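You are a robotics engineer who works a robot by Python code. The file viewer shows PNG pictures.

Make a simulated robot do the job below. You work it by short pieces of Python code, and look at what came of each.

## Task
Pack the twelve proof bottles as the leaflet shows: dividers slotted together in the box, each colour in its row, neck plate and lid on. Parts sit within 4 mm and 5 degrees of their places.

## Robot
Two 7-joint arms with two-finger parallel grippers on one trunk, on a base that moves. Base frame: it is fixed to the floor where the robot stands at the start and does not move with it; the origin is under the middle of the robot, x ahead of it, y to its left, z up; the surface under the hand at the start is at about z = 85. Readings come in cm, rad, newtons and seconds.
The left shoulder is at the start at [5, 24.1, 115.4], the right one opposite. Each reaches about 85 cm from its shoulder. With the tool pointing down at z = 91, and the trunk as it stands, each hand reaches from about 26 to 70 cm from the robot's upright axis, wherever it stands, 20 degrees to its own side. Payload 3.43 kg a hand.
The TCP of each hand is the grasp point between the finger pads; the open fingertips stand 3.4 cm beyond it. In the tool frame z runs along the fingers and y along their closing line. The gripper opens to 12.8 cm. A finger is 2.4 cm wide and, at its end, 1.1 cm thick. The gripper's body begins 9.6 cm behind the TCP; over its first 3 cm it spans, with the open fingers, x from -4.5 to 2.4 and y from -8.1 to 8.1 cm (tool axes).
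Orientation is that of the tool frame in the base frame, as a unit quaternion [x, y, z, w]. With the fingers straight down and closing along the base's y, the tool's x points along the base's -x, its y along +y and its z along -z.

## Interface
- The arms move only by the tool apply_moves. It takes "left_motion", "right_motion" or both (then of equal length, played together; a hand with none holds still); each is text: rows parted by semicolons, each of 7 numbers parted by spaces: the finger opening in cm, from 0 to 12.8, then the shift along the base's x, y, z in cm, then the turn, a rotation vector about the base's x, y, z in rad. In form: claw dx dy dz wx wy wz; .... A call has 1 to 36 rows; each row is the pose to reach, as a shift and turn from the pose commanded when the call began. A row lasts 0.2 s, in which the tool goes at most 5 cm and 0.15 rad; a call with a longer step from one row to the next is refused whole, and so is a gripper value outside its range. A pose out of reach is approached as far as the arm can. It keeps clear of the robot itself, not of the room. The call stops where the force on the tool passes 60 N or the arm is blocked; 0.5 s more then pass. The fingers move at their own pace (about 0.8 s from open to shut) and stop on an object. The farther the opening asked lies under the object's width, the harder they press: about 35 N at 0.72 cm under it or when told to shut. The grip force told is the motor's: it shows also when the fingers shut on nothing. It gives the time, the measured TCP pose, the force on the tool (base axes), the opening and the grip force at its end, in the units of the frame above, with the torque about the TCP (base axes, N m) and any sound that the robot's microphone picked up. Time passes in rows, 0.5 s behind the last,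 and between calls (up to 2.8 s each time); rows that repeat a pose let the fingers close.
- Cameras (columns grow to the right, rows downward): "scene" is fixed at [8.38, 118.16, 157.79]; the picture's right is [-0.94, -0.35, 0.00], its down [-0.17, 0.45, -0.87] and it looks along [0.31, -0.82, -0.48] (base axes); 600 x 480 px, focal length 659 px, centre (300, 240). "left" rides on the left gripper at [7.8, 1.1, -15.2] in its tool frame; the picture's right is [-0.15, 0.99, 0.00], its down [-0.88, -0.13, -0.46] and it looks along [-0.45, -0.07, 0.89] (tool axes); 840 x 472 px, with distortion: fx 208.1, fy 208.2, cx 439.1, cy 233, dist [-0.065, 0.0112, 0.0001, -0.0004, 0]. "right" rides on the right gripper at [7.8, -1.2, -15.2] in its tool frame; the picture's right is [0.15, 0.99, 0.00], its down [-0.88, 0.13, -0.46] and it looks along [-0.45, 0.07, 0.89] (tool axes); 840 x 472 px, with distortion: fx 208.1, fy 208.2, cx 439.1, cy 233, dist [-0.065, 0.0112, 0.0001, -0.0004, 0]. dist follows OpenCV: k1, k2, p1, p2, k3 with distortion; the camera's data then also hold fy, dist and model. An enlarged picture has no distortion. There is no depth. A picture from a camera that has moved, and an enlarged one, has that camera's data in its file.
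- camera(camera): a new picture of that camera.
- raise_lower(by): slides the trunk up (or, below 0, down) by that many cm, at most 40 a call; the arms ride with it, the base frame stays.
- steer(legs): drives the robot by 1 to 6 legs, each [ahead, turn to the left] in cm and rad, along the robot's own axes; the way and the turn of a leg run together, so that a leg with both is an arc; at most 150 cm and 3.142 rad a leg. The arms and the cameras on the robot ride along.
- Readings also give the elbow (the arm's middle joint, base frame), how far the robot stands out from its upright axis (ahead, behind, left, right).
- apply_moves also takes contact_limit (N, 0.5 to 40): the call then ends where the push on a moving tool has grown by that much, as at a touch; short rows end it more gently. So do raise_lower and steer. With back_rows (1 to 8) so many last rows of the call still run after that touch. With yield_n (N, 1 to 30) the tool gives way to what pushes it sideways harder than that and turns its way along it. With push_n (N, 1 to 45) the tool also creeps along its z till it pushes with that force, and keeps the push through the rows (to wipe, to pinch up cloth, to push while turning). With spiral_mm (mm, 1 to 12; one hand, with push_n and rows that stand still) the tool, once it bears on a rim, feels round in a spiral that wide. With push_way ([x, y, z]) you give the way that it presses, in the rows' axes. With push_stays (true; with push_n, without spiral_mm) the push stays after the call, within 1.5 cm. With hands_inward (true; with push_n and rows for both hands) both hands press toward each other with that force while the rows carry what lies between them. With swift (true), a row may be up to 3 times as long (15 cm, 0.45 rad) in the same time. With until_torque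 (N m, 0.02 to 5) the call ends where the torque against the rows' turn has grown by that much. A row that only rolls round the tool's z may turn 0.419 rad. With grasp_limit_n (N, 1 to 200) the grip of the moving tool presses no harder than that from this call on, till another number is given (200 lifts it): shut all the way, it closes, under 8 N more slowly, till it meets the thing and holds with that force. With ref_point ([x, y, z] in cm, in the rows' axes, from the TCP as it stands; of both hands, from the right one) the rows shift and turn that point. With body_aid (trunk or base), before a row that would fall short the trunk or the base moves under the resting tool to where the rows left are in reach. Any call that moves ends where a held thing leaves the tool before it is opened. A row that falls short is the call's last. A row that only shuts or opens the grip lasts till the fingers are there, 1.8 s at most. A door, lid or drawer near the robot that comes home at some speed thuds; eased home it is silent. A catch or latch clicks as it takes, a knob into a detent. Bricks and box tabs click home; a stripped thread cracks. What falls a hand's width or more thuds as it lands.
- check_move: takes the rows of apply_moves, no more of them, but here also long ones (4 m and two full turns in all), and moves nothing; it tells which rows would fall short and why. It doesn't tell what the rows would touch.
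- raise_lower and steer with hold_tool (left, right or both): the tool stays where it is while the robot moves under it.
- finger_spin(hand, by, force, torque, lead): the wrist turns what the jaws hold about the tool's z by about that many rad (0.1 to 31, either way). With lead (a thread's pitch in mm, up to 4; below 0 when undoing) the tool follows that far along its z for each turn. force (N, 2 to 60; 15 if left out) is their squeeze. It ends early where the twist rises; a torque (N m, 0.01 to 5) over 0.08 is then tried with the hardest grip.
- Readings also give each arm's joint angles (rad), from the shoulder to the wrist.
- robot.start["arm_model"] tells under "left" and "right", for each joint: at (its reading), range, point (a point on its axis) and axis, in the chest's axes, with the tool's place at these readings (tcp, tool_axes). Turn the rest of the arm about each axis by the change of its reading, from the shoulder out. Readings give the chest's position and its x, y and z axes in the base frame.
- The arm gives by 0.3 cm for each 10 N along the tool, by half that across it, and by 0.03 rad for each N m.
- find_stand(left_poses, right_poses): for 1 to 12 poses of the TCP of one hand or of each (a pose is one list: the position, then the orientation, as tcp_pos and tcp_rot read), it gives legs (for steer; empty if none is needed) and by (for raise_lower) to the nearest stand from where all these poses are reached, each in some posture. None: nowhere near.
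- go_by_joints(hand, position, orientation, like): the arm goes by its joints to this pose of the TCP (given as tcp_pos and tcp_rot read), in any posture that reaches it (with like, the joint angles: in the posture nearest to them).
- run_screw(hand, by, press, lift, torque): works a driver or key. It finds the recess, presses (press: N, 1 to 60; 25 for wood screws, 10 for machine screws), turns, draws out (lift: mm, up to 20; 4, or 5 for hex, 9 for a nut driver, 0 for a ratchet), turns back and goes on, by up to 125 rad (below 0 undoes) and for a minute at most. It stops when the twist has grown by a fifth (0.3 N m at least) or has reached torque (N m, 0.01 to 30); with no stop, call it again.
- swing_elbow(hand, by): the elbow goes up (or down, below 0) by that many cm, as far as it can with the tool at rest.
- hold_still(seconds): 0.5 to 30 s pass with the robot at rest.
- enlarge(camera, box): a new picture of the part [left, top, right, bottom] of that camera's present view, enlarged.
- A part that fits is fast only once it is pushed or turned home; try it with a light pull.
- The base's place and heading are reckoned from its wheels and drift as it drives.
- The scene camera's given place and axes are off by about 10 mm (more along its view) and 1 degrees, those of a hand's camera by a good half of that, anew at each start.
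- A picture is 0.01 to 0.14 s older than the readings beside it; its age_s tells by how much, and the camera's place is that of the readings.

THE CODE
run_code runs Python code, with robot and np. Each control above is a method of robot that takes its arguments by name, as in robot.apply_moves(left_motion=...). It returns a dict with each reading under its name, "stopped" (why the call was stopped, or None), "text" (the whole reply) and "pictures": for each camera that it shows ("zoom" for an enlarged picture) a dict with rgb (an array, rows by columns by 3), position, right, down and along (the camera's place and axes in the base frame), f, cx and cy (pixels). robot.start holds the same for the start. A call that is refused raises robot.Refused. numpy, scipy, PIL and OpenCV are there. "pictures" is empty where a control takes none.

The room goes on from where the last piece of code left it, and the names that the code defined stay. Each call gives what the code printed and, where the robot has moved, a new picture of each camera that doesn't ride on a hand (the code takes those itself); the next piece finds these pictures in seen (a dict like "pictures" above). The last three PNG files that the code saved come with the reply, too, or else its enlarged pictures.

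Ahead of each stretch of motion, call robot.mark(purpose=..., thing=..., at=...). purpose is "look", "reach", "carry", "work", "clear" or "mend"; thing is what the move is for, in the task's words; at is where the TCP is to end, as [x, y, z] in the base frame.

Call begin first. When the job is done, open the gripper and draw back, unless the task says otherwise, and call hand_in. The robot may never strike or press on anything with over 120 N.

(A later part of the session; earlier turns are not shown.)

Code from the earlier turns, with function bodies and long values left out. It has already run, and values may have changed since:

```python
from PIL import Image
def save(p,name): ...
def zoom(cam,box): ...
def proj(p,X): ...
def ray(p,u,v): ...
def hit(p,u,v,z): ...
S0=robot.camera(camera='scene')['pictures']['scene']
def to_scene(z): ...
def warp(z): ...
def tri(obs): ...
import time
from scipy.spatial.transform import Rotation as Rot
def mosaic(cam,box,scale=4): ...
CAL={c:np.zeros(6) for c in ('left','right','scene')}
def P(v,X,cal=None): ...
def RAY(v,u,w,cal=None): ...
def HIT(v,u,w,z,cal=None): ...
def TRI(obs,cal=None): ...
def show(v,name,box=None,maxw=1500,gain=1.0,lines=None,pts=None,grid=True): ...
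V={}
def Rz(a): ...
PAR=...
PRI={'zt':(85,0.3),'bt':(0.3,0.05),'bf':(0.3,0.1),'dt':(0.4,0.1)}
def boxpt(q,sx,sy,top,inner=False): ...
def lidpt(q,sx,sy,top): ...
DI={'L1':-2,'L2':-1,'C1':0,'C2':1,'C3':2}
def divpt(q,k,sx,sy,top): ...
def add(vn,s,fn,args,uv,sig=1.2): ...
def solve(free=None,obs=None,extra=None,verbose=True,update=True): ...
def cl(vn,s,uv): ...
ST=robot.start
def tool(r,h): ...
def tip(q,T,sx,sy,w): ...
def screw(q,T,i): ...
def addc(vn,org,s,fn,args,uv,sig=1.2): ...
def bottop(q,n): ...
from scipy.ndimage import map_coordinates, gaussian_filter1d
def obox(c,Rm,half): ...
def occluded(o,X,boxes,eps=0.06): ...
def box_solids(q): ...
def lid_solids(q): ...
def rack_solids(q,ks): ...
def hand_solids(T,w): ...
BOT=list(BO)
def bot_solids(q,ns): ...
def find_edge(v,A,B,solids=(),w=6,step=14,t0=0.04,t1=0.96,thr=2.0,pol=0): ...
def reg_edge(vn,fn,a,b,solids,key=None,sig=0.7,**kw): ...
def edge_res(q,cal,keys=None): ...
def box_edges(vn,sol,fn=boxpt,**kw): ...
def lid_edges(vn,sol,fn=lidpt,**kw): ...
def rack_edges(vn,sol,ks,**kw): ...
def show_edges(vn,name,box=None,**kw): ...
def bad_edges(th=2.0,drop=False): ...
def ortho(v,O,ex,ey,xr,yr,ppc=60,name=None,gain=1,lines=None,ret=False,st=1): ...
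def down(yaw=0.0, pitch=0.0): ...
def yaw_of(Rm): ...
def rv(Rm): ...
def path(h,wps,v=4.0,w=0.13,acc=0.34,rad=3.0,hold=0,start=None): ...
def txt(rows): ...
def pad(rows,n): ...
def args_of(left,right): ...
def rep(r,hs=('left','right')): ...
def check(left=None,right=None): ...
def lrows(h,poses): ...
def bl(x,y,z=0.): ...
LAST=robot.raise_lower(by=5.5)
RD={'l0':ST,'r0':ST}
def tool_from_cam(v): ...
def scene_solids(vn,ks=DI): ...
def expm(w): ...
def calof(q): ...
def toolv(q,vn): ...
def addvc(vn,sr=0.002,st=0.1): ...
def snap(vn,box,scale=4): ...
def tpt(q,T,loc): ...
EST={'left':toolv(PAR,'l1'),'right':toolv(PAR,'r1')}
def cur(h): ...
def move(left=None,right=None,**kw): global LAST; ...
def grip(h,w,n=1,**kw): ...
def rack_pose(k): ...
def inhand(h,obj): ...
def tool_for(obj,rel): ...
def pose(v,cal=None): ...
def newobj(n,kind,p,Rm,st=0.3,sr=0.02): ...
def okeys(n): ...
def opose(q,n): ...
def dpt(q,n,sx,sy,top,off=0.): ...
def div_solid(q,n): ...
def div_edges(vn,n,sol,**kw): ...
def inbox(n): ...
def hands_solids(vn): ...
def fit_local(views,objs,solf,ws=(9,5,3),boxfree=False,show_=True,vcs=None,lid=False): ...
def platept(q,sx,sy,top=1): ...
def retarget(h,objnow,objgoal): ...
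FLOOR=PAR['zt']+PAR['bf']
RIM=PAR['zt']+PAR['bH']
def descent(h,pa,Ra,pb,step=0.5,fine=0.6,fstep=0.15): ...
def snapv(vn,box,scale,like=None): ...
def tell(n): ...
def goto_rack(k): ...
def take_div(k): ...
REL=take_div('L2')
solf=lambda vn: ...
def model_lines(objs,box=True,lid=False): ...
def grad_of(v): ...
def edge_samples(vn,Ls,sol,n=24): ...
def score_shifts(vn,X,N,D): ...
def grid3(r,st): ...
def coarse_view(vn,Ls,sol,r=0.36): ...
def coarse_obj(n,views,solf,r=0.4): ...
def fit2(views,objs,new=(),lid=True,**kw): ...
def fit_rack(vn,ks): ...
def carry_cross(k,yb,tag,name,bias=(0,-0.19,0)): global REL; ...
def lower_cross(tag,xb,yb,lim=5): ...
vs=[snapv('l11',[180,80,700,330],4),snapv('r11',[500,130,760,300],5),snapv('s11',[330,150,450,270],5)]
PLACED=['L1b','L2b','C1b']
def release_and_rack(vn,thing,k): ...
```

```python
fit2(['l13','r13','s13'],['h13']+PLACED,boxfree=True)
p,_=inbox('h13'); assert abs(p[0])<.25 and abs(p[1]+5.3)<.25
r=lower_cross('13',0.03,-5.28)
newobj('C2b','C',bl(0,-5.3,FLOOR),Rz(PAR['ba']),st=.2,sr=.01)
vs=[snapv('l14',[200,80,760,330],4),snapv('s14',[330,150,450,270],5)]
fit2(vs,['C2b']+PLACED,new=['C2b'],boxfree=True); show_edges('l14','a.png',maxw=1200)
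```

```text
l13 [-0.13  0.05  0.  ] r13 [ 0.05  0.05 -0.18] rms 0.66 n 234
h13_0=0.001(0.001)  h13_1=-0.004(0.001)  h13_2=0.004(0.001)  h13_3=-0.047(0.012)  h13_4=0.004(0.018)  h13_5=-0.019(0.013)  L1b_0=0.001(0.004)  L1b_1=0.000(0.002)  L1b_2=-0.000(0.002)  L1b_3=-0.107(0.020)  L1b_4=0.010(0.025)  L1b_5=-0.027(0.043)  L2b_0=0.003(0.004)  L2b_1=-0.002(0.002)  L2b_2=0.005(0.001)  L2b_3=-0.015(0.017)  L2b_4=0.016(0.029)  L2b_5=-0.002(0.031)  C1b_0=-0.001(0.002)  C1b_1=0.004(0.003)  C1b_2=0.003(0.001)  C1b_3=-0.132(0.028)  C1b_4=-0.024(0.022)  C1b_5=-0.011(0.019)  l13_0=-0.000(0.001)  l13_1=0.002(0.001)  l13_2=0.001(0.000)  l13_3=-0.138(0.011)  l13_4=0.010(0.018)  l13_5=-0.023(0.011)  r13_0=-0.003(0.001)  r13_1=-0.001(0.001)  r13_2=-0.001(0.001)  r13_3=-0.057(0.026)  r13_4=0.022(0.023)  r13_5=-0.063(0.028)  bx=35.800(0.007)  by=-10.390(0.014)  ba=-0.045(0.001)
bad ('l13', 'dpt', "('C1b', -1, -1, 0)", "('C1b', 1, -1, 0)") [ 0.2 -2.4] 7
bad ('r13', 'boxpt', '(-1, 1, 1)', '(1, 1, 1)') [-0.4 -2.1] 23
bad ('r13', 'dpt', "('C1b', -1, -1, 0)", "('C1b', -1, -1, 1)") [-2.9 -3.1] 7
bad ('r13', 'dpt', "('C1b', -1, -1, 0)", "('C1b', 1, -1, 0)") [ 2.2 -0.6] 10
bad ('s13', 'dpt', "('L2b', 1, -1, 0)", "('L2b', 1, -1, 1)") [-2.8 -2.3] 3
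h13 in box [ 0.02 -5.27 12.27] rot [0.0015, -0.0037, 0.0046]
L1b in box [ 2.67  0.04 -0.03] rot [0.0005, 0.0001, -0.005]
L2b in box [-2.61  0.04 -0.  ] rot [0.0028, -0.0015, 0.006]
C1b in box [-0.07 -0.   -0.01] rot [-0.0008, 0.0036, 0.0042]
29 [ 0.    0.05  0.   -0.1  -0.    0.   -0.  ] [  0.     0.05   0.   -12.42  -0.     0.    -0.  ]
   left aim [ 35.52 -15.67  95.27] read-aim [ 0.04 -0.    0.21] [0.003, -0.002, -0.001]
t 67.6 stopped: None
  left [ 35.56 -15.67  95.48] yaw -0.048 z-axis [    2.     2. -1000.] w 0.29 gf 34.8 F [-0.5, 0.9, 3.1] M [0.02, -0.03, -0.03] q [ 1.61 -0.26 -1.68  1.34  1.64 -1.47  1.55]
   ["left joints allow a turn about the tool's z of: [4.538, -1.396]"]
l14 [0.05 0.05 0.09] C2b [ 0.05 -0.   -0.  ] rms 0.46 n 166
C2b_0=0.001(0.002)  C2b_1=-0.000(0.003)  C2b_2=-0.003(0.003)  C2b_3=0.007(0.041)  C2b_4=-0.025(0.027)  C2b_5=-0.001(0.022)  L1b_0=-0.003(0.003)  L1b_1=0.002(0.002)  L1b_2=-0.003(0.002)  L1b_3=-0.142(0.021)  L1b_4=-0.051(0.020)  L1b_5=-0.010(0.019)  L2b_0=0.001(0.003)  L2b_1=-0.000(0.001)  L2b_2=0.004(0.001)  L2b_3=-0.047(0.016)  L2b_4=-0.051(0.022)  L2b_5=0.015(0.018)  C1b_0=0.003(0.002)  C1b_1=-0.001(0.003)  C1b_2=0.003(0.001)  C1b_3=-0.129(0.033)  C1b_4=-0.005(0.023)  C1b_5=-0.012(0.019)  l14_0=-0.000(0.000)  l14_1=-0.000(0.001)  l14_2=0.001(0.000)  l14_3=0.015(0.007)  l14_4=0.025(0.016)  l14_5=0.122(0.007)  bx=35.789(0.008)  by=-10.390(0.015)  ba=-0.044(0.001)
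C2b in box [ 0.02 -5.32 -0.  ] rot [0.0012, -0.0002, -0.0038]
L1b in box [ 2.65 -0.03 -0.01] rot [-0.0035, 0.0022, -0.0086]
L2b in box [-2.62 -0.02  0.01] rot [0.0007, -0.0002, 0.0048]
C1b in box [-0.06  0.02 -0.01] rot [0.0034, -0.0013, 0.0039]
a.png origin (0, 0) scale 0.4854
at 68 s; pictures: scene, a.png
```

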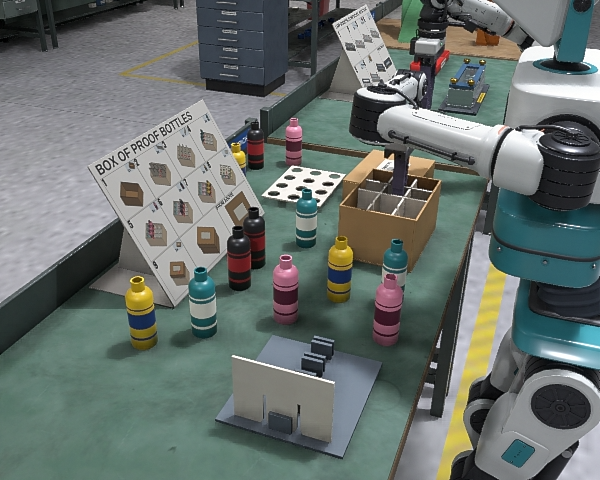

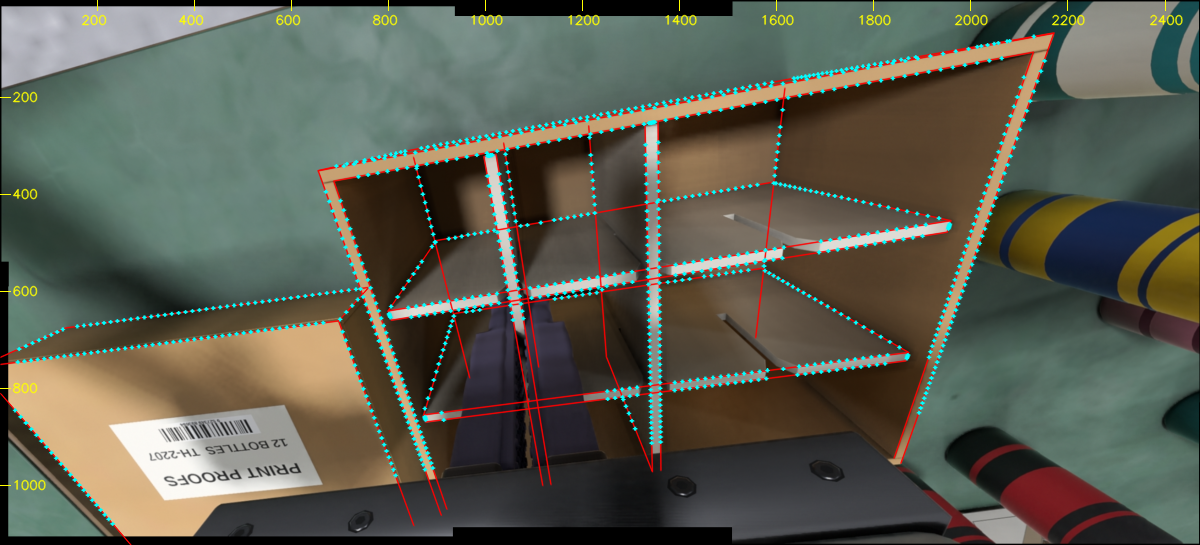

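```python
PLACED=['L1b','L2b','C1b','C2b']
r=release_and_rack('l14','second cross divider','C3')
fit_rack('l15',['C3'])
show_edges('l15','d.png',maxw=700)
assert abs(inhand('left',rack_pose('C3'))[0][1])<0.3
carry_cross('C3',5.3,'16','third cross divider',bias=np.array([-0.12,-0.17,0]))
```

```text
left aim [ 35.5  -15.72  95.42] read-aim [ 0.11 -0.11 -0.16] [0.001, -0.002, 0.002]
t 69.0 stopped: None
  left [ 35.61 -15.83  95.26] yaw -0.048 z-axis [    2.     2. -1000.] w 2.61 gf 0.0 F [-0.8, 0.4, -0.5] M [0.03, 0.01, -0.05] q [ 1.61 -0.26 -1.68  1.34  1.64 -1.47  1.55]
   ['left_mean force: [0.27, 0.1, 0.83]', 'right_mean force: [-0.14, 0.11, 0.05]', "left joints allow a turn about the tool's z of: [4.538, -1.396]"]
   left aim [36.12 51.17 95.7 ] read-aim [ 0.1   0.16 -0.28] [-0.002, 0.006, 0.004]
t 74.2 stopped: None
  left [36.22 51.33 95.42] yaw 0.006 z-axis [   -6.    -2. -1000.] w 2.61 gf 0.0 F [-0.2, -0.6, -0.1] M [0.01, 0.0, -0.01] q [ 1.44  1.58 -1.51  1.78  1.56 -1.51  0.2 ]
   ["left joints allow a turn about the tool's z of: [3.142, -2.793]"]
[-0.18 -0.18 -0.  ]
rms 0.63 n 16
l15_0=0.000(0.001)  l15_1=-0.000(0.002)  l15_2=0.000(0.001)  l15_3=-0.113(0.011)  l15_4=-0.192(0.009)  l15_5=0.020(0.095)
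tool [36.09 51.11 95.45] [-0.0027, 0.003, 0.0052] aim [36.12 51.17 95.7 ]
in hand [-0.07 -0.1   9.93]
d.png origin (0, 0) scale 0.4094
   left aim [36.09 51.01 95.45] read-aim [0.09 0.16 0.06] [0.001, 0.001, 0.001]
t 75.2 stopped: None
  left [36.18 51.17 95.51] yaw 0.006 z-axis [   -4.    -2. -1000.] w 0.29 gf 35.0 F [0.4, 0.6, 0.5] M [0.0, 0.01, 0.04] q [ 1.44  1.58 -1.51  1.78  1.56 -1.51  0.2 ]
   ["left joints allow a turn about the tool's z of: [3.142, -2.793]"]
[-0.07 -0.    9.93]
22
   left aim [ 35.87  -5.24 107.54] read-aim [0.02 0.23 0.04] [0.001, 0.003, 0.005]
t 80.0 stopped: None
  left [ 35.89  -5.01 107.58] yaw -0.036 z-axis [   -6.    -2. -1000.] w 0.29 gf 35.0 F [-0.4, 0.6, -0.4] M [-0.01, 0.03, 0.0] q [ 1.78  0.08 -1.47  1.67  1.8  -1.67  1.57]
   ["left joints allow a turn about the tool's z of: [4.538, -1.92]"]
l16 [ 0.05 -0.18  0.18] r16 [-0.04  0.   -0.13] h16 [-0.15 -0.1   0.05] rms 0.73 n 248
h16_0=-0.005(0.002)  h16_1=0.001(0.001)  h16_2=0.009(0.002)  h16_3=-0.115(0.011)  h16_4=-0.108(0.017)  h16_5=0.051(0.012)  L1b_0=-0.003(0.003)  L1b_1=0.001(0.002)  L1b_2=-0.000(0.001)  L1b_3=-0.123(0.020)  L1b_4=-0.088(0.025)  L1b_5=-0.040(0.048)  L2b_0=-0.002(0.004)  L2b_1=-0.001(0.002)  L2b_2=0.004(0.001)  L2b_3=-0.033(0.018)  L2b_4=-0.067(0.030)  L2b_5=-0.002(0.032)  C1b_0=0.001(0.002)  C1b_1=0.001(0.002)  C1b_2=0.003(0.002)  C1b_3=-0.106(0.024)  C1b_4=-0.037(0.022)  C1b_5=-0.005(0.018)  C2b_0=0.001(0.002)  C2b_1=-0.002(0.002)  C2b_2=-0.003(0.001)  C2b_3=0.025(0.021)  C2b_4=-0.011(0.020)  C2b_5=0.003(0.017)  l16_0=-0.002(0.001)  l16_1=0.001(0.001)  l16_2=0.001(0.000)  l16_3=0.062(0.010)  l16_4=-0.140(0.010)  l16_5=0.116(0.015)  r16_0=-0.001(0.001)  r16_1=0.000(0.001)  r16_2=0.001(0.001)  r16_3=-0.032(0.026)  r16_4=-0.022(0.020)  r16_5=-0.052(0.033)
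bad ('l16', 'boxpt', '(-1, -1, 0)', '(-1, 1, 0)') [2.5 2.4] 25
bad ('l16', 'boxpt', '(1, -1, 0, True)', '(-1, -1, 0, True)') [2.3 3.1] 12
bad ('r16', 'dpt', "('L2b', -1, -1, 0)", "('L2b', -1, -1, 1)") [ 2.5 -0.4] 7
h16 in box [-0.11  5.19 12.34] rot [-0.0049, 0.0006, 0.0091]
L1b in box [ 2.67 -0.06 -0.04] rot [-0.0026, 0.001, -0.0061]
L2b in box [-2.61 -0.04 -0.  ] rot [-0.0019, -0.0008, 0.0045]
C1b in box [-0.03 -0.01 -0.01] rot [0.0011, 0.001, 0.0036]
C2b in box [ 0.03 -5.31  0.  ] rot [0.0007, -0.0021, -0.004]
a.png origin (0, 0) scale 0.4723
b.png origin (0, 0) scale 0.5707
c.png origin (0, 0) scale 1.0
at 80 s; pictures: scene, a.png, b.png, c.png
```

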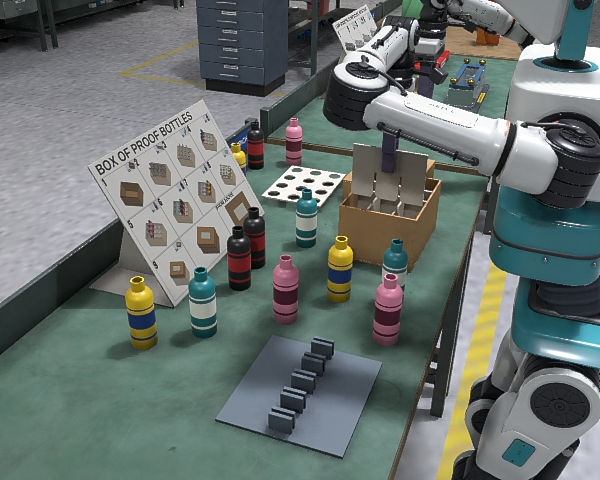

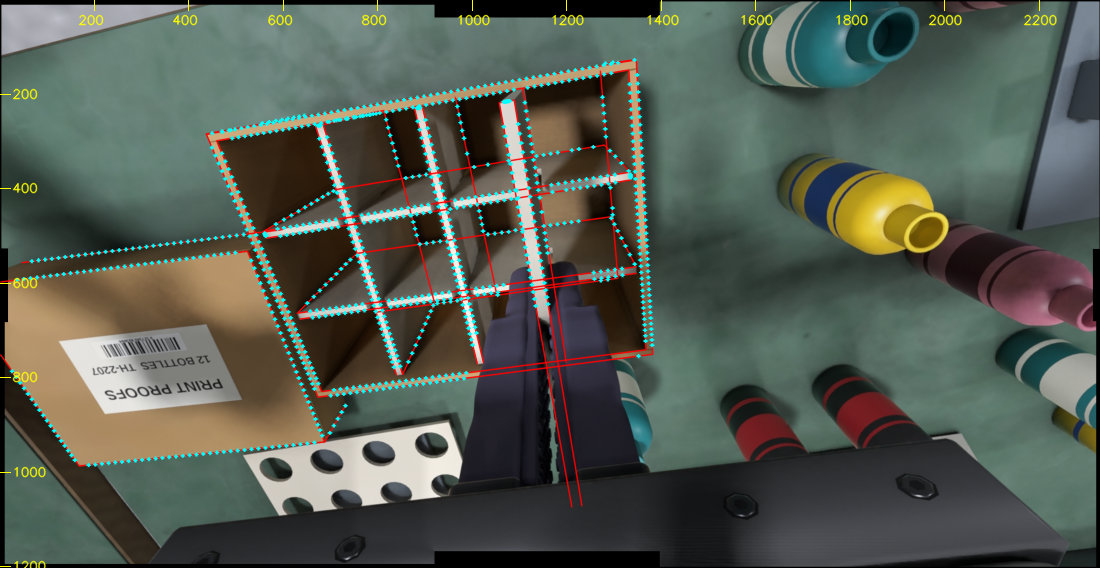

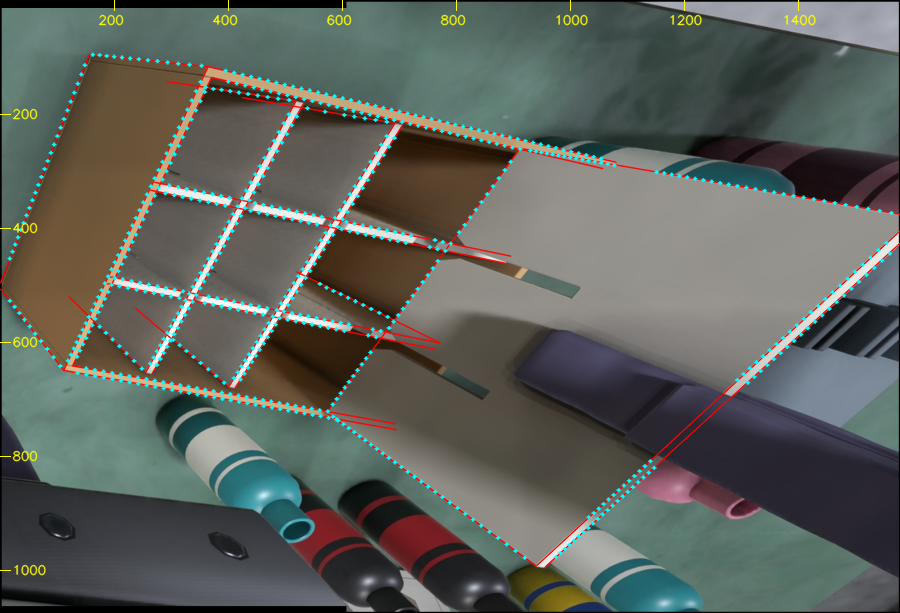

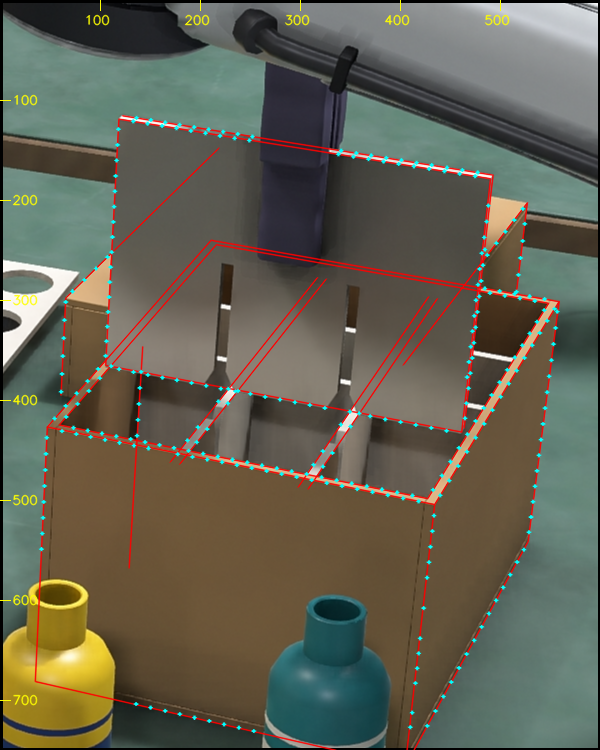

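```python
r=lower_cross('16',0.04,5.27)
newobj('C3b','C',bl(0,5.3,FLOOR),Rz(PAR['ba']),st=.2,sr=.01)
vs=[snapv('l17',[130,80,800,350],4),snapv('s17',[330,150,450,270],5)]
fit2(vs,['C3b']+PLACED,new=['C3b'],boxfree=True); show_edges('l17','a.png',maxw=1400)
# bottle profile from the scene camera
def side(vn,n,name,ppc=80):
    c=np.array([PAR[n+'x'],PAR[n+'y'],PAR['zt']]); d=c-pose(V[vn])[0]; e=np.cross(d,[0,0,1]); e/=np.linalg.norm(e)
    return ortho(V[vn],c,e,[0,0,1],(-3.5,3.5),(-1.5,14),ppc,name)
a=side('s0','T2',None,70); b=side('s0','Y2',None,70); c=side('s2','T3',None,70); Image.fromarray(np.hstack([a,b,c])).save('b.png')
```

```text
29 [ 0.    0.15  0.03 -0.1   0.   -0.   -0.01] [  0.     0.15   0.03 -12.49   0.    -0.    -0.01]
   left aim [36.05 -5.13 95.16] read-aim [0.09 0.02 0.08] [-0.001, -0.001, -0.007]
t 86.2 stopped: None
  left [36.14 -5.11 95.24] yaw -0.054 z-axis [   -4.     4. -1000.] w 0.29 gf 35.2 F [0.3, 0.4, 4.0] M [0.02, 0.06, 0.01] q [ 1.59  0.08 -1.66  1.72  1.58 -1.48  1.58]
   ["left joints allow a turn about the tool's z of: [4.538, -1.396]"]
l17 [-0.18  0.    0.18] C3b [ 0.1  -0.    0.05] rms 0.77 n 180
C3b_0=0.002(0.002)  C3b_1=-0.002(0.003)  C3b_2=-0.005(0.003)  C3b_3=0.095(0.041)  C3b_4=-0.008(0.030)  C3b_5=0.009(0.023)  L1b_0=-0.001(0.003)  L1b_1=0.004(0.003)  L1b_2=-0.001(0.003)  L1b_3=-0.102(0.029)  L1b_4=-0.066(0.027)  L1b_5=-0.050(0.025)  L2b_0=-0.000(0.003)  L2b_1=0.001(0.002)  L2b_2=0.002(0.001)  L2b_3=-0.013(0.019)  L2b_4=-0.028(0.029)  L2b_5=0.012(0.025)  C1b_0=0.001(0.002)  C1b_1=-0.008(0.004)  C1b_2=0.005(0.002)  C1b_3=0.032(0.042)  C1b_4=-0.023(0.035)  C1b_5=0.002(0.031)  C2b_0=-0.003(0.003)  C2b_1=-0.004(0.003)  C2b_2=-0.001(0.002)  C2b_3=0.078(0.032)  C2b_4=-0.057(0.034)  C2b_5=-0.019(0.030)  l17_0=0.000(0.001)  l17_1=0.002(0.001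)  l17_2=0.003(0.000)  l17_3=-0.145(0.010)  l17_4=0.008(0.022)  l17_5=0.178(0.011)  bx=35.836(0.008)  by=-10.377(0.021)  ba=-0.046(0.001)
bad ('l17', 'dpt', "('C1b', -1, -1, 0)", "('C1b', -1, -1, 1)") [-2.6  0.9] 4
bad ('l17', 'dpt', "('C1b', -1, 1, 0)", "('C1b', -1, 1, 1)") [-2.6  2.4] 5
bad ('l17', 'dpt', "('C2b', -1, -1, 0)", "('C2b', -1, -1, 1)") [-2.5  2. ] 8
bad ('l17', 'dpt', "('C2b', -1, 1, 0)", "('C2b', -1, 1, 1)") [-2.5  2.1] 8
C3b in box [0.04 5.28 0.01] rot [0.0026, -0.0023, -0.0034]
L1b in box [ 2.65 -0.05 -0.05] rot [-0.0007, 0.0041, -0.0048]
L2b in box [-2.64 -0.02  0.01] rot [-0.0001, 0.0014, 0.0037]
C1b in box [ 0.06 -0.01  0.  ] rot [0.0015, -0.0078, 0.0073]
C2b in box [ 0.05 -5.37 -0.02] rot [-0.003, -0.0046, 0.0005]
a.png origin (0, 0) scale 0.4747
at 86 s; pictures: scene, a.png, b.png
```

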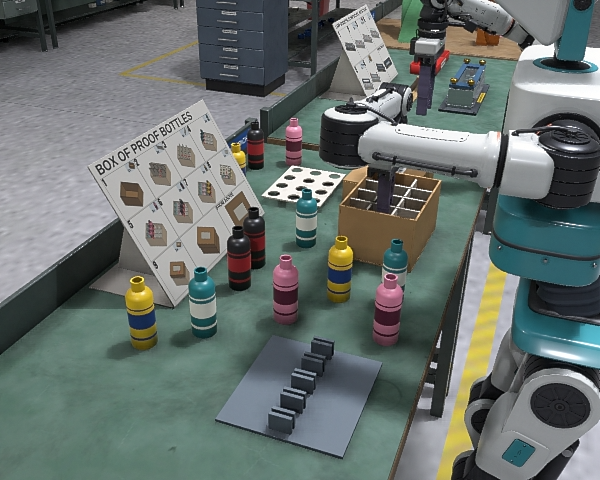

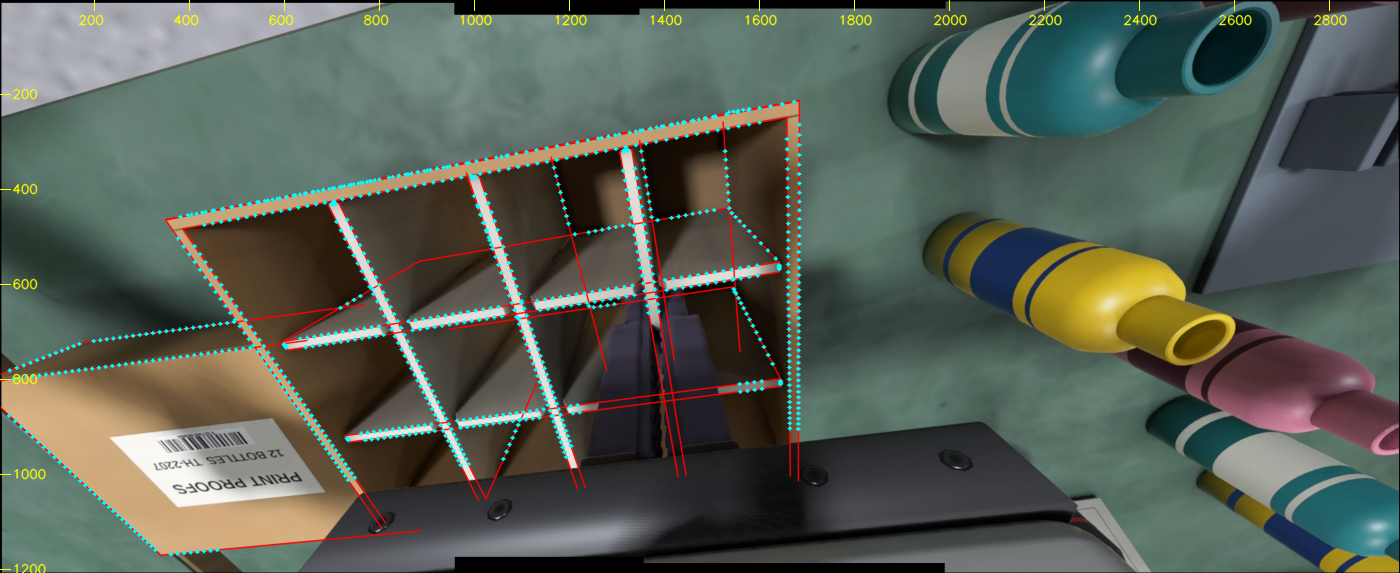

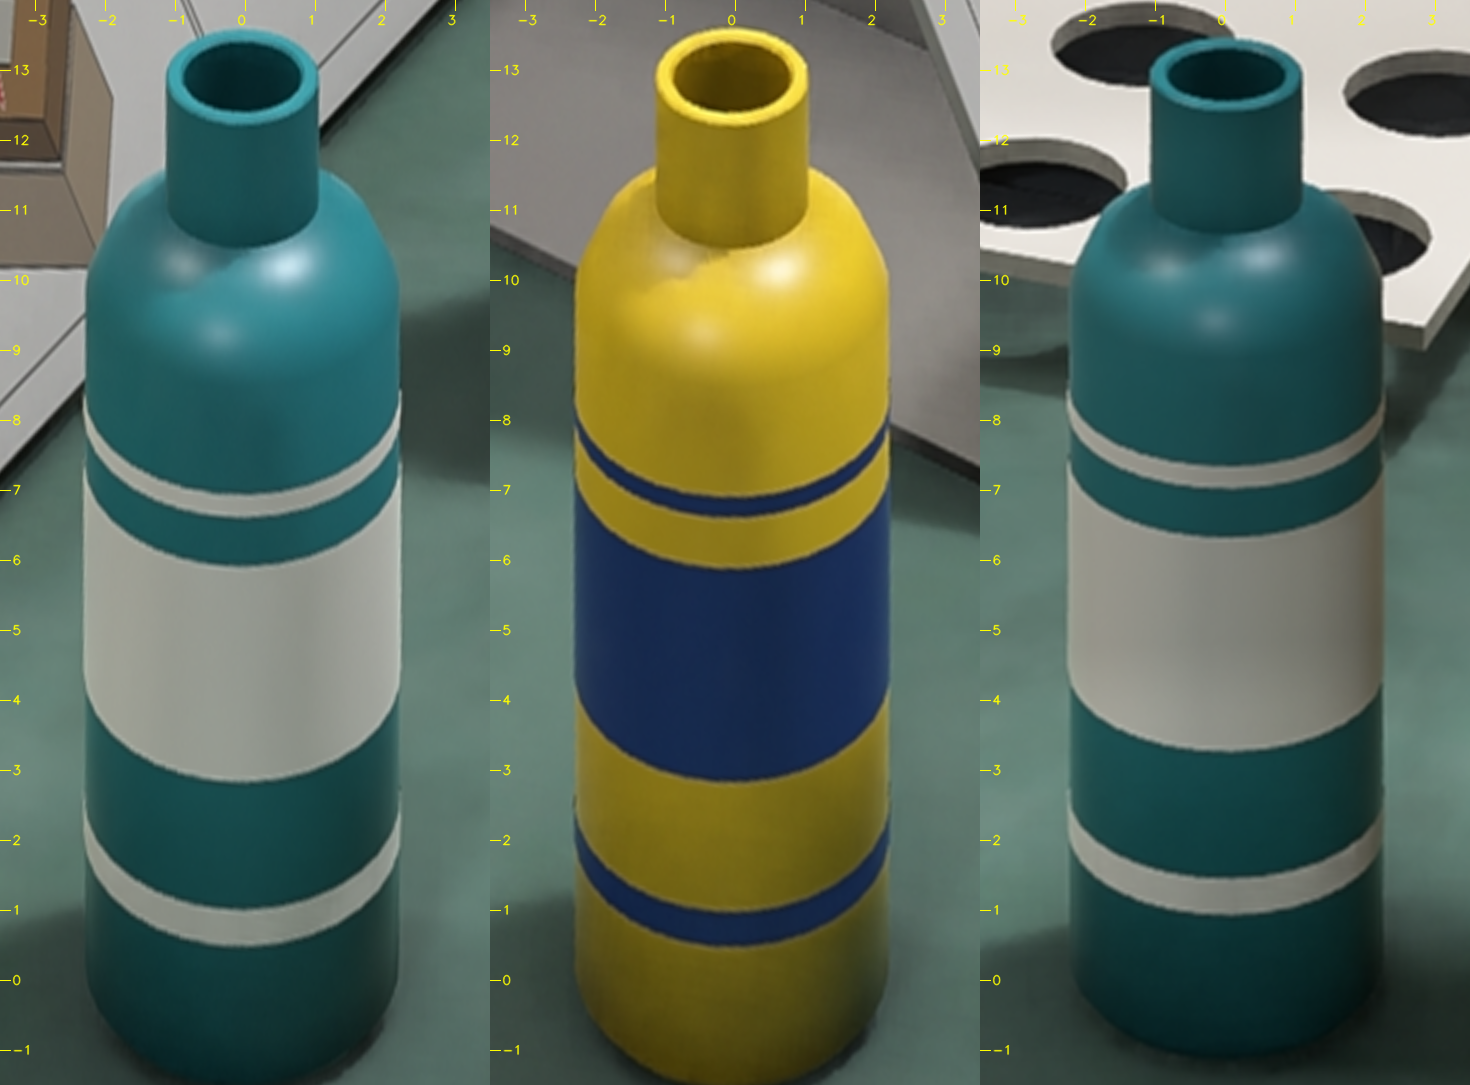

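```python
PLACED=['L1b','L2b','C1b','C2b','C3b']
PAR.update(oR=2.24,oN=1.09,oI=0.85,z1=2.2,z2=2.73,z3=4.51,z4=7.5,z5=8.18,z6=8.5,oB=2.0)
def bpose(q,n): return opose(q,n)
def bpt(q,n,rk,zk,th):
    p,Rm=opose(q,n); r=q[rk]; z=q[zk] if isinstance(zk,str) else zk
    th=np.atleast_1d(th); z=np.broadcast_to(z,th.shape)
    return p+np.stack([r*np.cos(th),r*np.sin(th),z],1)@Rm.T
def bot_occ(o,X,p,Rm,eps=0.07):
    # is the way from X to the camera o blocked by a bottle with this pose
    d=o-X; L=np.linalg.norm(d,axis=1,keepdims=True); d=d/L
    ts=np.r_[np.arange(0.15,3,0.15),np.arange(3,45,0.4)]
    Y=((X[:,None]+ts[None,:,None]*d[:,None])-p)@Rm; rr=np.hypot(Y[...,0],Y[...,1]); z=Y[...,2]
    prof=np.interp(z,[-1,0,.02,9.9,10.7,11.15,11.2,12.85,12.86],[0,0,2.24,2.24,1.85,1.2,1.09,1.09,0])
    return ((rr<prof-eps)&(ts[None]<L)).any(1)
PE={}
def probe(v,uv,nr,w,thr=2.0):
    H,W=v['rgb'].shape[:2]; ss_=np.arange(-w-4,w+4.01,0.5); al=np.arange(-2,2.1,1.); out=np.full(len(uv),np.nan)
    for k,(p,n) in enumerate(zip(uv,nr)):
        if not(w+10<p[0]<W-w-10 and w+10<p[1]<H-w-10): continue
        d=np.array([-n[1],n[0]]); G=p+ss_[:,None,None]*n+al[None,:,None]*d
        x0,y0=int(p[0])-w-10,int(p[1])-w-10; sub=v['rgb'][y0:y0+2*w+21,x0:x0+2*w+21].astype(np.float32)
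        if (sub.sum(2)==0).mean()>0.1: continue
        pr=np.stack([map_coordinates(sub[...,c],[G[...,1]-y0,G[...,0]-x0],order=1,mode='nearest').mean(1) for c in range(3)],1)
        g=np.linalg.norm(gaussian_filter1d(pr,2,axis=0,order=1)*2,axis=1)
        cand=[i for i in range(8,len(g)-8) if g[i]>=g[i-1] and g[i]>g[i+1] and g[i]>thr]
        if not cand: continue
        gm=max(g[i] for i in cand); cand=[i for i in cand if g[i]>0.4*gm]
        i=min(cand,key=lambda i:abs(ss_[i])); out[k]=ss_[i]+0.25*(g[i-1]-g[i+1])/(g[i-1]-2*g[i]+g[i+1])
    return out
def bot_curves(vn,n,sol,others=()):
    v=V[vn]; o,_=pose(v); p,Rm=opose(PAR,n); c=Rm.T@(o-p); a0=np.arctan2(c[1],c[0]); D=np.hypot(c[0],c[1]); out=[]
    def addc_(rk,zk,th,dth,dz):
        X=bpt(PAR,n,rk,zk,th); X2=bpt(PAR,n,rk,zk if not dz else zk+dz,th+dth)
        ok=~occluded(o,X,sol)&~bot_occ(o,X,p,Rm)
        for pp,RR in others: ok&=~bot_occ(o,X,pp,RR,-0.1)
        if not ok.any(): return
        uv=P(v,X); t=P(v,X2)-uv; t/=np.linalg.norm(t,axis=1,keepdims=True)
        out.append((rk,zk if not dz else zk[ok],th[ok],X[ok],uv[ok],np.stack([-t[:,1],t[:,0]],1)[ok]))
    full=np.arange(0,2*np.pi,np.pi/14)
    addc_('oN','oH',full,.01,0); addc_('oI','oH',full,.01,0)
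    if D>2.6:
        ha=np.arccos(PAR['oR']/D)
        for zk in('z1','z2','z3','z4','z5','z6'): addc_('oR',zk,a0+np.linspace(-1,1,11)*ha*.8,.01,0)
        for s in(-1,1):
            zz=np.linspace(.8,9.4,18); addc_('oR',zz,np.full(18,a0+s*ha),0,.05)
            zz=np.linspace(11.6,12.6,4); addc_('oN',zz,np.full(4,a0+s*np.arccos(PAR['oN']/D)),0,.05)
    return out
def reg_bot(vn,n,sol,others=(),w=5):
    L=[]
    for rk,zk,th,X,uv,nr in bot_curves(vn,n,sol,others):
        e=probe(V[vn],uv,nr,w); ok=np.isfinite(e)
        if ok.sum()>=2: L.append((rk,zk if isinstance(zk,str) else zk[ok],th[ok],(uv+e[:,None]*nr)[ok],nr[ok]))
    PE[(vn,n)]=L
def pe_res(q,cal,keys,sig=1.2):
    r=[np.zeros(0)]
    for vn,n in keys:
        for rk,zk,th,uv,nr in PE[(vn,n)]: r.append(((P(V[vn],bpt(q,n,rk,zk,th),cal)-uv)*nr).sum(1)/sig)
    return np.concatenate(r)
def show_bots(vn,ns,name,box=None,margin=120,**kw):
    pts=np.concatenate([x[3] for n in ns for x in PE[(vn,n)]]); th=np.linspace(0,2*np.pi,40)
    lines=[bpt(PAR,n,rk,zk,th) for n in ns for rk,zk in(('oN','oH'),('oR',0.))]
    if box is None: box=(*(pts.min(0)-margin),*(pts.max(0)+margin))
    show(V[vn],name,box,lines=lines,pts=pts,**kw)
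def newbot(n,p,Rm=np.eye(3),st=.3,sr=1e-4,sz=None):
    newobj(n,'B',p,Rm,st,sr); PRI[n+'_2']=(0,1e-4)
    if sz: PRI[n+'_5']=(0,sz)
for n in BOT: newbot('b'+n,[PAR[n+'x'],PAR[n+'y'],PAR['zt']],sz=0.002)
views=['s0','s2','l0','l1','r0','r1','l2','l10','l16']
shape=['oR','oN','oI','oH','z1','z2','z3','z4','z5','z6']
leaf=[obox([72,14,97],Rot.from_rotvec([0,0.6,0]).as_matrix(),[.3,17,14])]
for w in (6,3):
    for vn in views:
        sol=box_solids(PAR)+lid_solids(PAR)+hands_solids(vn)+(rack_solids(PAR,DI) if vn in('s0','l0','l1','r0','r1') else [])
        for n in BOT: reg_bot(vn,'b'+n,sol,[opose(PAR,'b'+m) for m in BOT if m!=n],w)
    keys=[k for k in PE if PE[k]]
    free=shape+[f'b{n}_{i}' for n in BOT for i in(3,4)]
    t=time.time(); o=solve(free,obs=[],extra=[lambda q,cal:pe_res(q,cal,keys)],verbose=w==3); print(time.time()-t)
show_bots('s0',['b'+n for n in BOT],'a.png'); show_bots('l1',['b'+n for n in BOT],'b.png')
```

```text
Traceback (most recent call last):
  File "code37", line 74, in <module>
    sol=box_solids(PAR)+lid_solids(PAR)+hands_solids(vn)+(rack_solids(PAR,DI) if vn in('s0','l0','l1','r0','r1') else [])
                                        ~~~~~~~~~~~~^^^^
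  File "code21", line 40, in hands_solids
    r=RD[vn]; return hand_solids(tool(r,'left'),r['left_gripper_width'])+hand_solids(tool(r,'right'),r['right_gripper_width'])
      ~~^^^^
KeyError: 's0'
at 86 s; pictures: none, as the robot has not moved
```

```python
RD['s0']=ST
for w in (6,3):
    for vn in views:
        sol=box_solids(PAR)+lid_solids(PAR)+hands_solids(vn)+(rack_solids(PAR,DI) if vn in('s0','l0','l1','r0','r1') else [])
        for n in BOT: reg_bot(vn,'b'+n,sol,[opose(PAR,'b'+m) for m in BOT if m!=n],w)
    keys=[k for k in PE if PE[k]]
    free=shape+[f'b{n}_{i}' for n in BOT for i in(3,4)]
    t=time.time(); o=solve(free,obs=[],extra=[lambda q,cal:pe_res(q,cal,keys)],verbose=w==3); print(time.time()-t)
show_bots('s0',['b'+n for n in BOT],'a.png'); show_bots('l1',['b'+n for n in BOT],'b.png')
```

```text
3.6176607608795166
rms 0.61 n 6606
oR=2.246(0.001)  oN=1.088(0.001)  oI=0.841(0.001)  oH=12.920(0.001)  z1=2.166(0.004)  z2=2.675(0.004)  z3=4.462(0.004)  z4=7.460(0.003)  z5=8.158(0.003)  z6=8.458(0.003)  bP1_3=0.002(0.002)  bP1_4=0.025(0.002)  bT1_3=0.030(0.001)  bT1_4=-0.037(0.002)  bP2_3=0.003(0.002)  bP2_4=-0.019(0.003)  bP3_3=-0.027(0.007)  bP3_4=-0.005(0.013)  bY1_3=0.027(0.002)  bY1_4=-0.023(0.002)  bY2_3=0.033(0.006)  bY2_4=0.037(0.007)  bT2_3=0.038(0.004)  bT2_4=0.031(0.005)  bK1_3=0.016(0.003)  bK1_4=-0.019(0.004)  bK2_3=0.006(0.004)  bK2_4=0.004(0.004)  bT3_3=0.000(0.003)  bT3_4=-0.056(0.003)  bY3_3=-0.011(0.005)  bY3_4=-0.033(0.005)  bK3_3=0.048(0.006)  bK3_4=-0.112(0.007)
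3.8833212852478027
a.png origin (0, 0) scale 0.9224
b.png origin (211, 431) scale 1.0724
at 86 s; pictures: a.png, b.png
```

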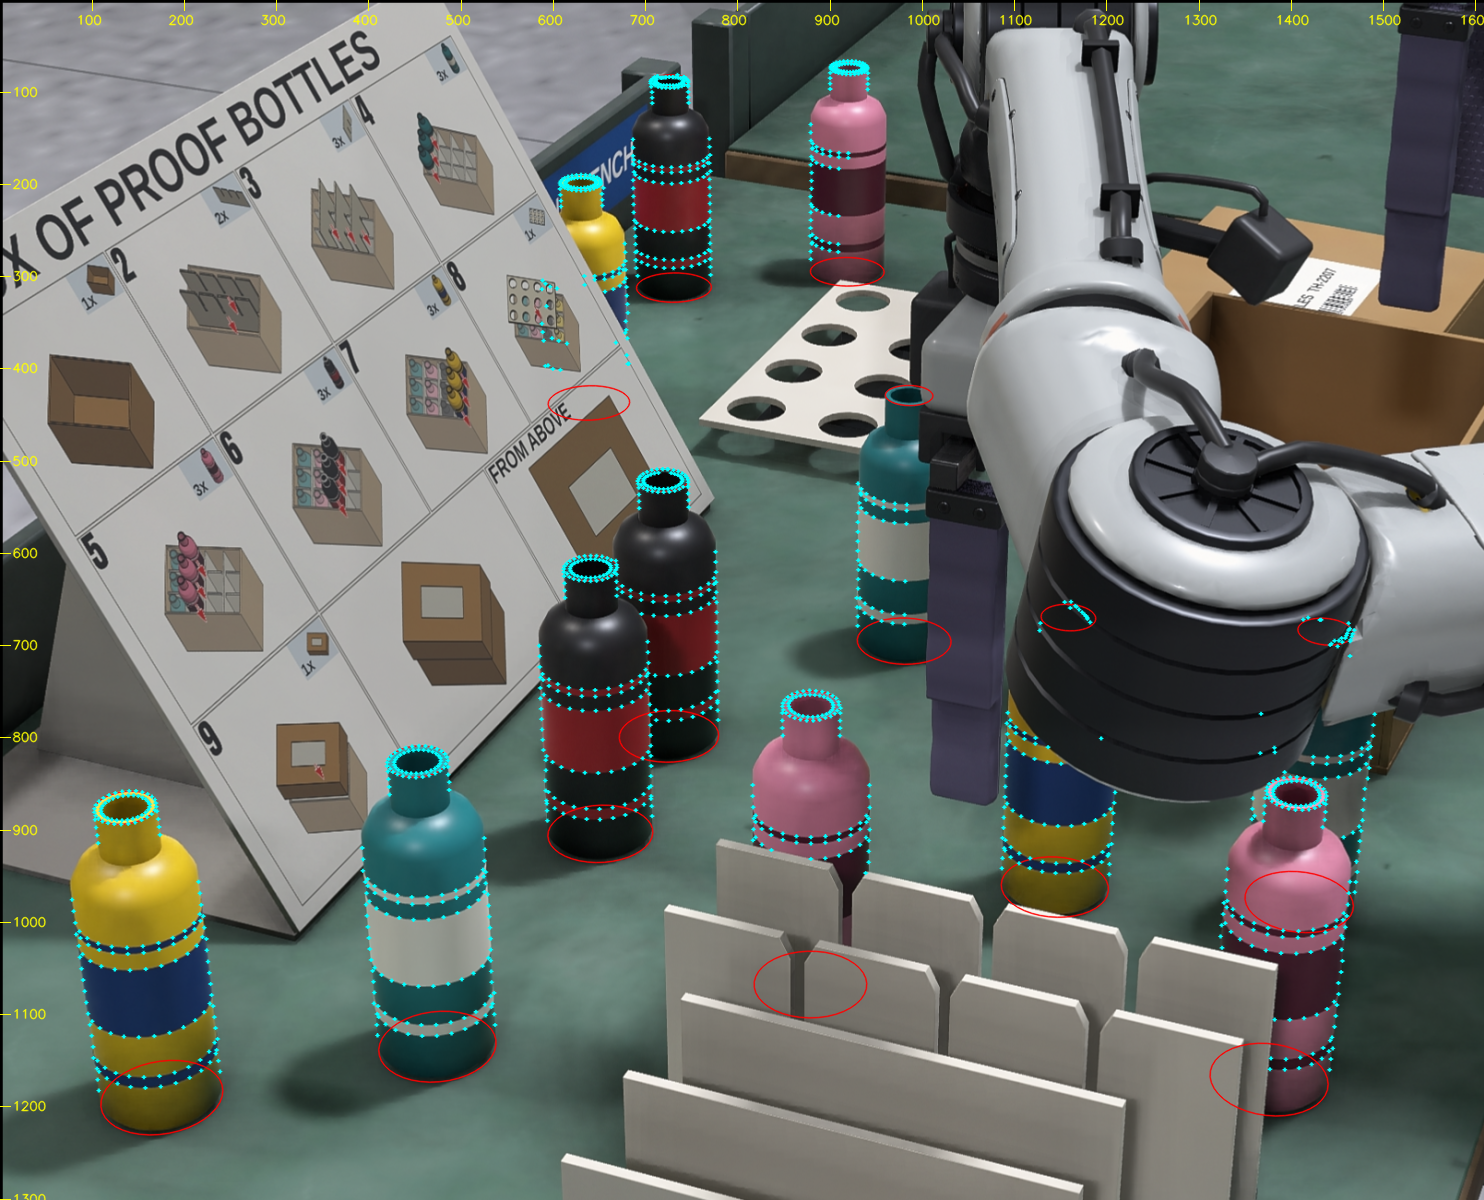

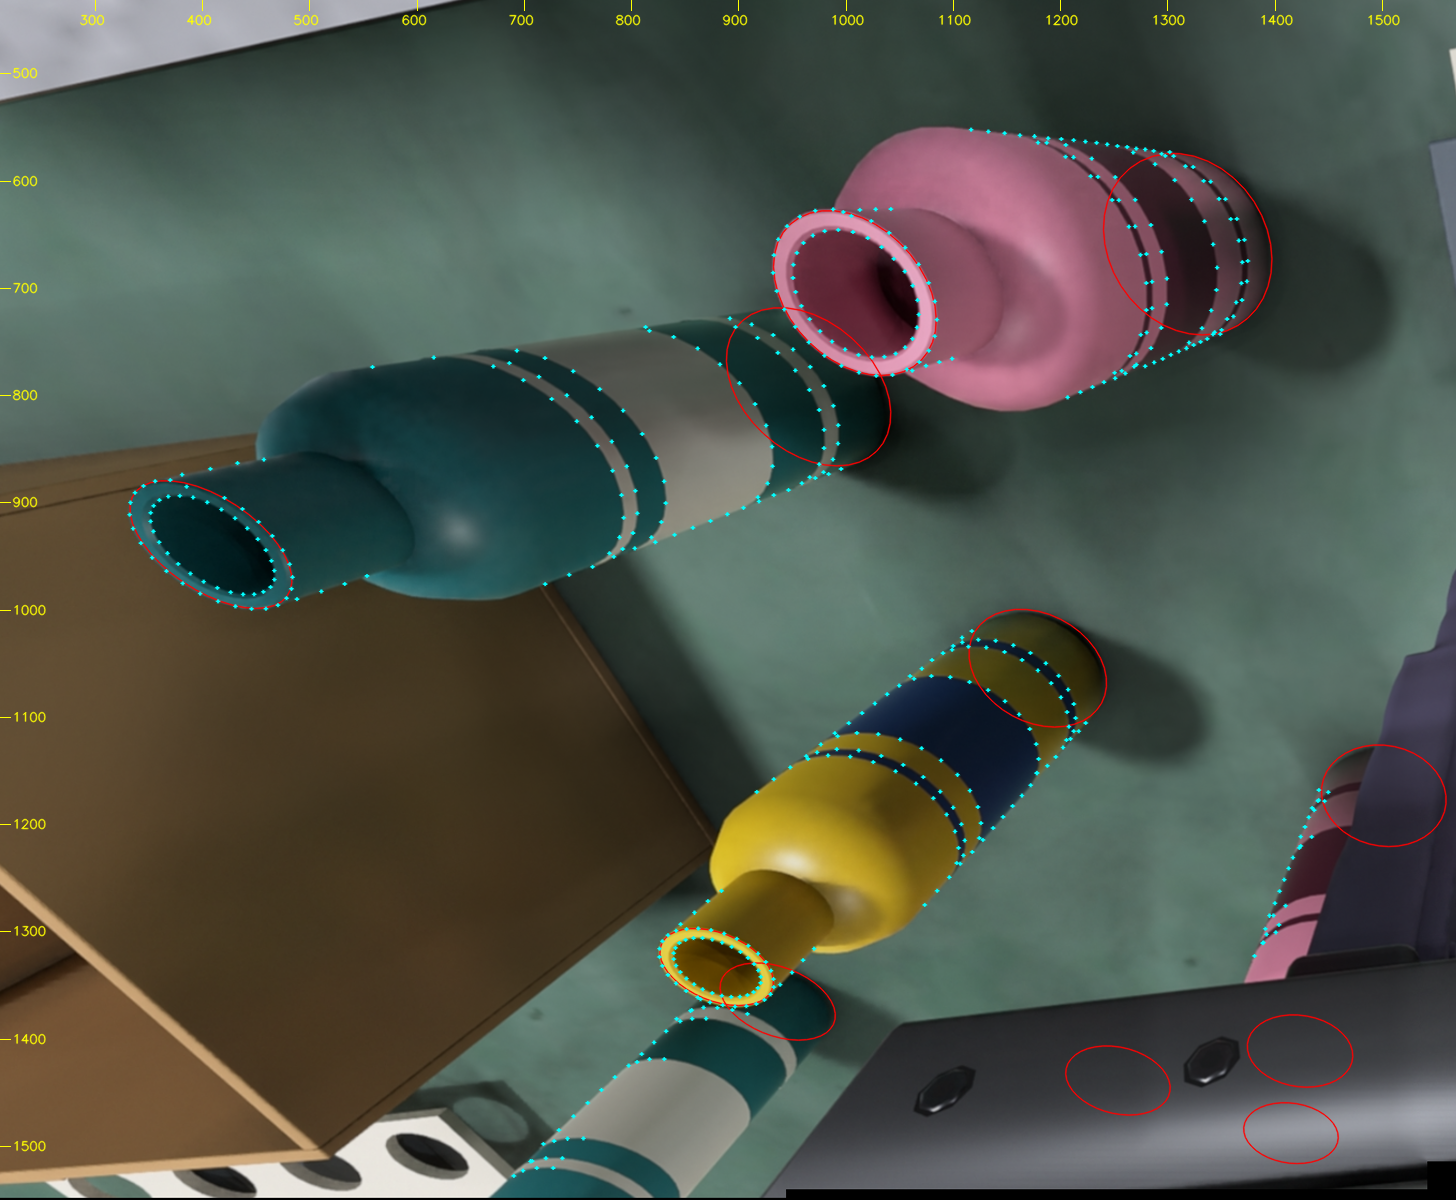

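```python
S0v=dict(cam='scene',name='sx',f=S0['f'],cx=S0['cx']-.5,cy=S0['cy']-.5,pos0=V['s0']['pos0'],R0=V['s0']['R0'])
BLc,BRc=HIT(S0v,175.4,307.2,PAR['zt']+.2),HIT(S0v,264.8,213.7,PAR['zt']+.2); print('leaflet foot',BLc,BRc)
e=(BLc-BRc)/np.linalg.norm(BLc-BRc)
for uv,c in (((87.9,165.6),BLc),((203.8,100.1),BRc)):
    o_,d=RAY(S0v,*uv); print('leaflet top',o_+d*((c-o_)@e)/(d@e))
NAME={'T':'teal bottle','P':'pink bottle','K':'black bottle','Y':'yellow bottle'}
ROW={'T':7.95,'P':2.65,'K':-2.65,'Y':-7.95}
ONTABLE=list(BOT); INBOX=[]
def grasp_pose(n,Rm,depth=1.2):
    # the lowest part of the fingertips is 'depth' under the mouth
    top=opose(PAR,'b'+n)[0]+[0,0,PAR['oH']]; sx=-Rm[2,0]   # >0: tool +x points down
    x0=np.clip(2.0*sx,-.8,.8); low=(1.0*np.sign(sx)-x0)*sx if abs(sx)>.02 else 0
    return top-[0,0,depth-low]-Rm@[x0,0,3.4]
def approach(h,n,Rm,depth=1.2,up=4.,bias=(0,0,0),other=None,via=None,back=None):
    g=grasp_pose(n,Rm,depth)+bias; p0,R0=cur(h)
    robot.mark(purpose='reach',thing=NAME[n[0]],at=list(map(float,g)))
    zc=max(p0[2]+up,104.5) if up else p0[2]
    w=([(np.r_[p0[:2],zc],R0,None,2.5)] if up else [])+(via or [])+[(g+[0,0,4.5],Rm,4.4,2.5),(g,Rm,4.4)]
    rows=path(h,w,v=3.9,w=0.14,hold=1)
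    return move(**{h:rows},**(other or {}))
def others_for(n): return [opose(PAR,'b'+m) for m in ONTABLE if m!=n]+[opose(PAR,'i'+m) for m in INBOX if m!=n]
def bot_coarse(vn_list,n,solf_,oth,r,st):
    D=grid3(r,st); s=0
    for vn in vn_list:
        cs=bot_curves(vn,n,solf_(vn),oth)
        if cs: s=s+score_shifts(vn,np.concatenate([c[3] for c in cs]),np.concatenate([c[5] for c in cs]),D)
    return D[(s-5*np.linalg.norm(D,axis=1)).argmax()]
def sol_b(vn): return box_solids(PAR)+lid_solids(PAR)+hands_solids(vn)+sum([div_solid(PAR,n) for n in PLACED],[])
def view_box(h,pts,m=25):
    # box (plain picture px) round these points for the hand camera as it now stands
    p=robot.camera(camera=h)['pictures'][h]; uv=proj(p,pts); W,H=(600,480) if h=='scene' else (840,472)
    l,t=np.maximum(uv.min(0)-m,0); r,b=np.minimum(uv.max(0)+m,[W,H]); return [l,t,r,b]
def bot_pts(p): return [p+[a,b,z] for a in(-2.3,2.3) for b in(-2.3,2.3) for z in(0,13)]
CNT=[20]
def tagv(c): CNT[0]+=1; return c[0]+str(CNT[0])
def look_neck(h,n,pic='a.png'):
    o=opose(PAR,'b'+n); vn=snapv(tagv(h),view_box(h,bot_pts(o[0])),5); oth=others_for(n)
    d=bot_coarse([vn],'b'+n,sol_b,oth,.42,.06)
    for i in range(3): PAR[f'{vn}_{3+i}']=-float(d[i])
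    CAL.update(calof(PAR))
    for w in (6,4,3):
        reg_bot(vn,'b'+n,sol_b(vn),oth,w); oo=solve(okeys(vn),obs=[],extra=[lambda q,cal:pe_res(q,cal,[(vn,'b'+n)],2.)],verbose=w==3)
    T=toolv(PAR,vn); print('tool',T[0],'aim',EST[h][0],np.round(rv(T[1]@EST[h][1].T),4).tolist()); EST[h]=T
    show_bots(vn,['b'+n],pic,maxw=600); return vn
EST['left']=toolv(PAR,'l17')
robot.mark(purpose='clear',thing='third cross divider',at=list(map(float,EST['left'][0]+[0,0,8])))
move(left=np.array([[1.0,0,0,0,0,0,0],[2.6,0,0,0,0,0,0]],float))
r=approach('left','T1',down(0),up=9.)
look_neck('left','T1'); print(grasp_pose('T1',down(0))-EST['left'][0])
```

```text
leaflet foot [66.3  29.78 85.08] [ 66.3  -11.9   85.08]
leaflet top [ 81.42  29.78 111.18]
leaflet top [ 81.   -11.9  111.05]
   left aim [36.08 -5.13 95.3 ] read-aim [ 0.04  0.02 -0.06] [0.004, 0.001, 0.0]
t 88.0 stopped: None
  left [36.12 -5.11 95.24] yaw -0.052 z-axis [   -6.     6. -1000.] w 2.64 gf 0.1 F [-0.4, 0.3, 0.0] M [-0.01, -0.03, 0.02] q [ 1.59  0.08 -1.66  1.72  1.58 -1.48  1.58]
   ['left_mean force: [-0.02, 0.21, 0.13]', 'right_mean force: [0.24, -0.02, 0.12]', "left joints allow a turn about the tool's z of: [4.538, -1.396]"]
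   left aim [ 29.43  11.88 100.  ] read-aim [-0.07  0.05 -0.15] [-0.002, -0.002, -0.004]
t 90.4 stopped: None
  left [29.36 11.93 99.85] yaw -0.004 z-axis [    2.    -2. -1000.] w 4.34 gf 0.1 F [0.3, -0.2, 0.4] M [0.0, 0.03, 0.0] q [ 1.63  0.68 -1.54  2.35  1.65 -1.58  1.67]
   ["left joints allow a turn about the tool's z of: [4.538, -1.396]"]
rms 0.61 n 169
l21_0=-0.001(0.001)  l21_1=0.000(0.001)  l21_2=-0.000(0.002)  l21_3=-0.016(0.022)  l21_4=-0.117(0.009)  l21_5=0.000(0.045)
tool [29.35 11.88 99.8 ] aim [ 29.43  11.88 100.  ] [-0.0051, -0.0018, -0.0056]
a.png origin (93, 67) scale 1.373
[0.08 0.01 0.2 ]
at 90 s; pictures: scene, a.png
```

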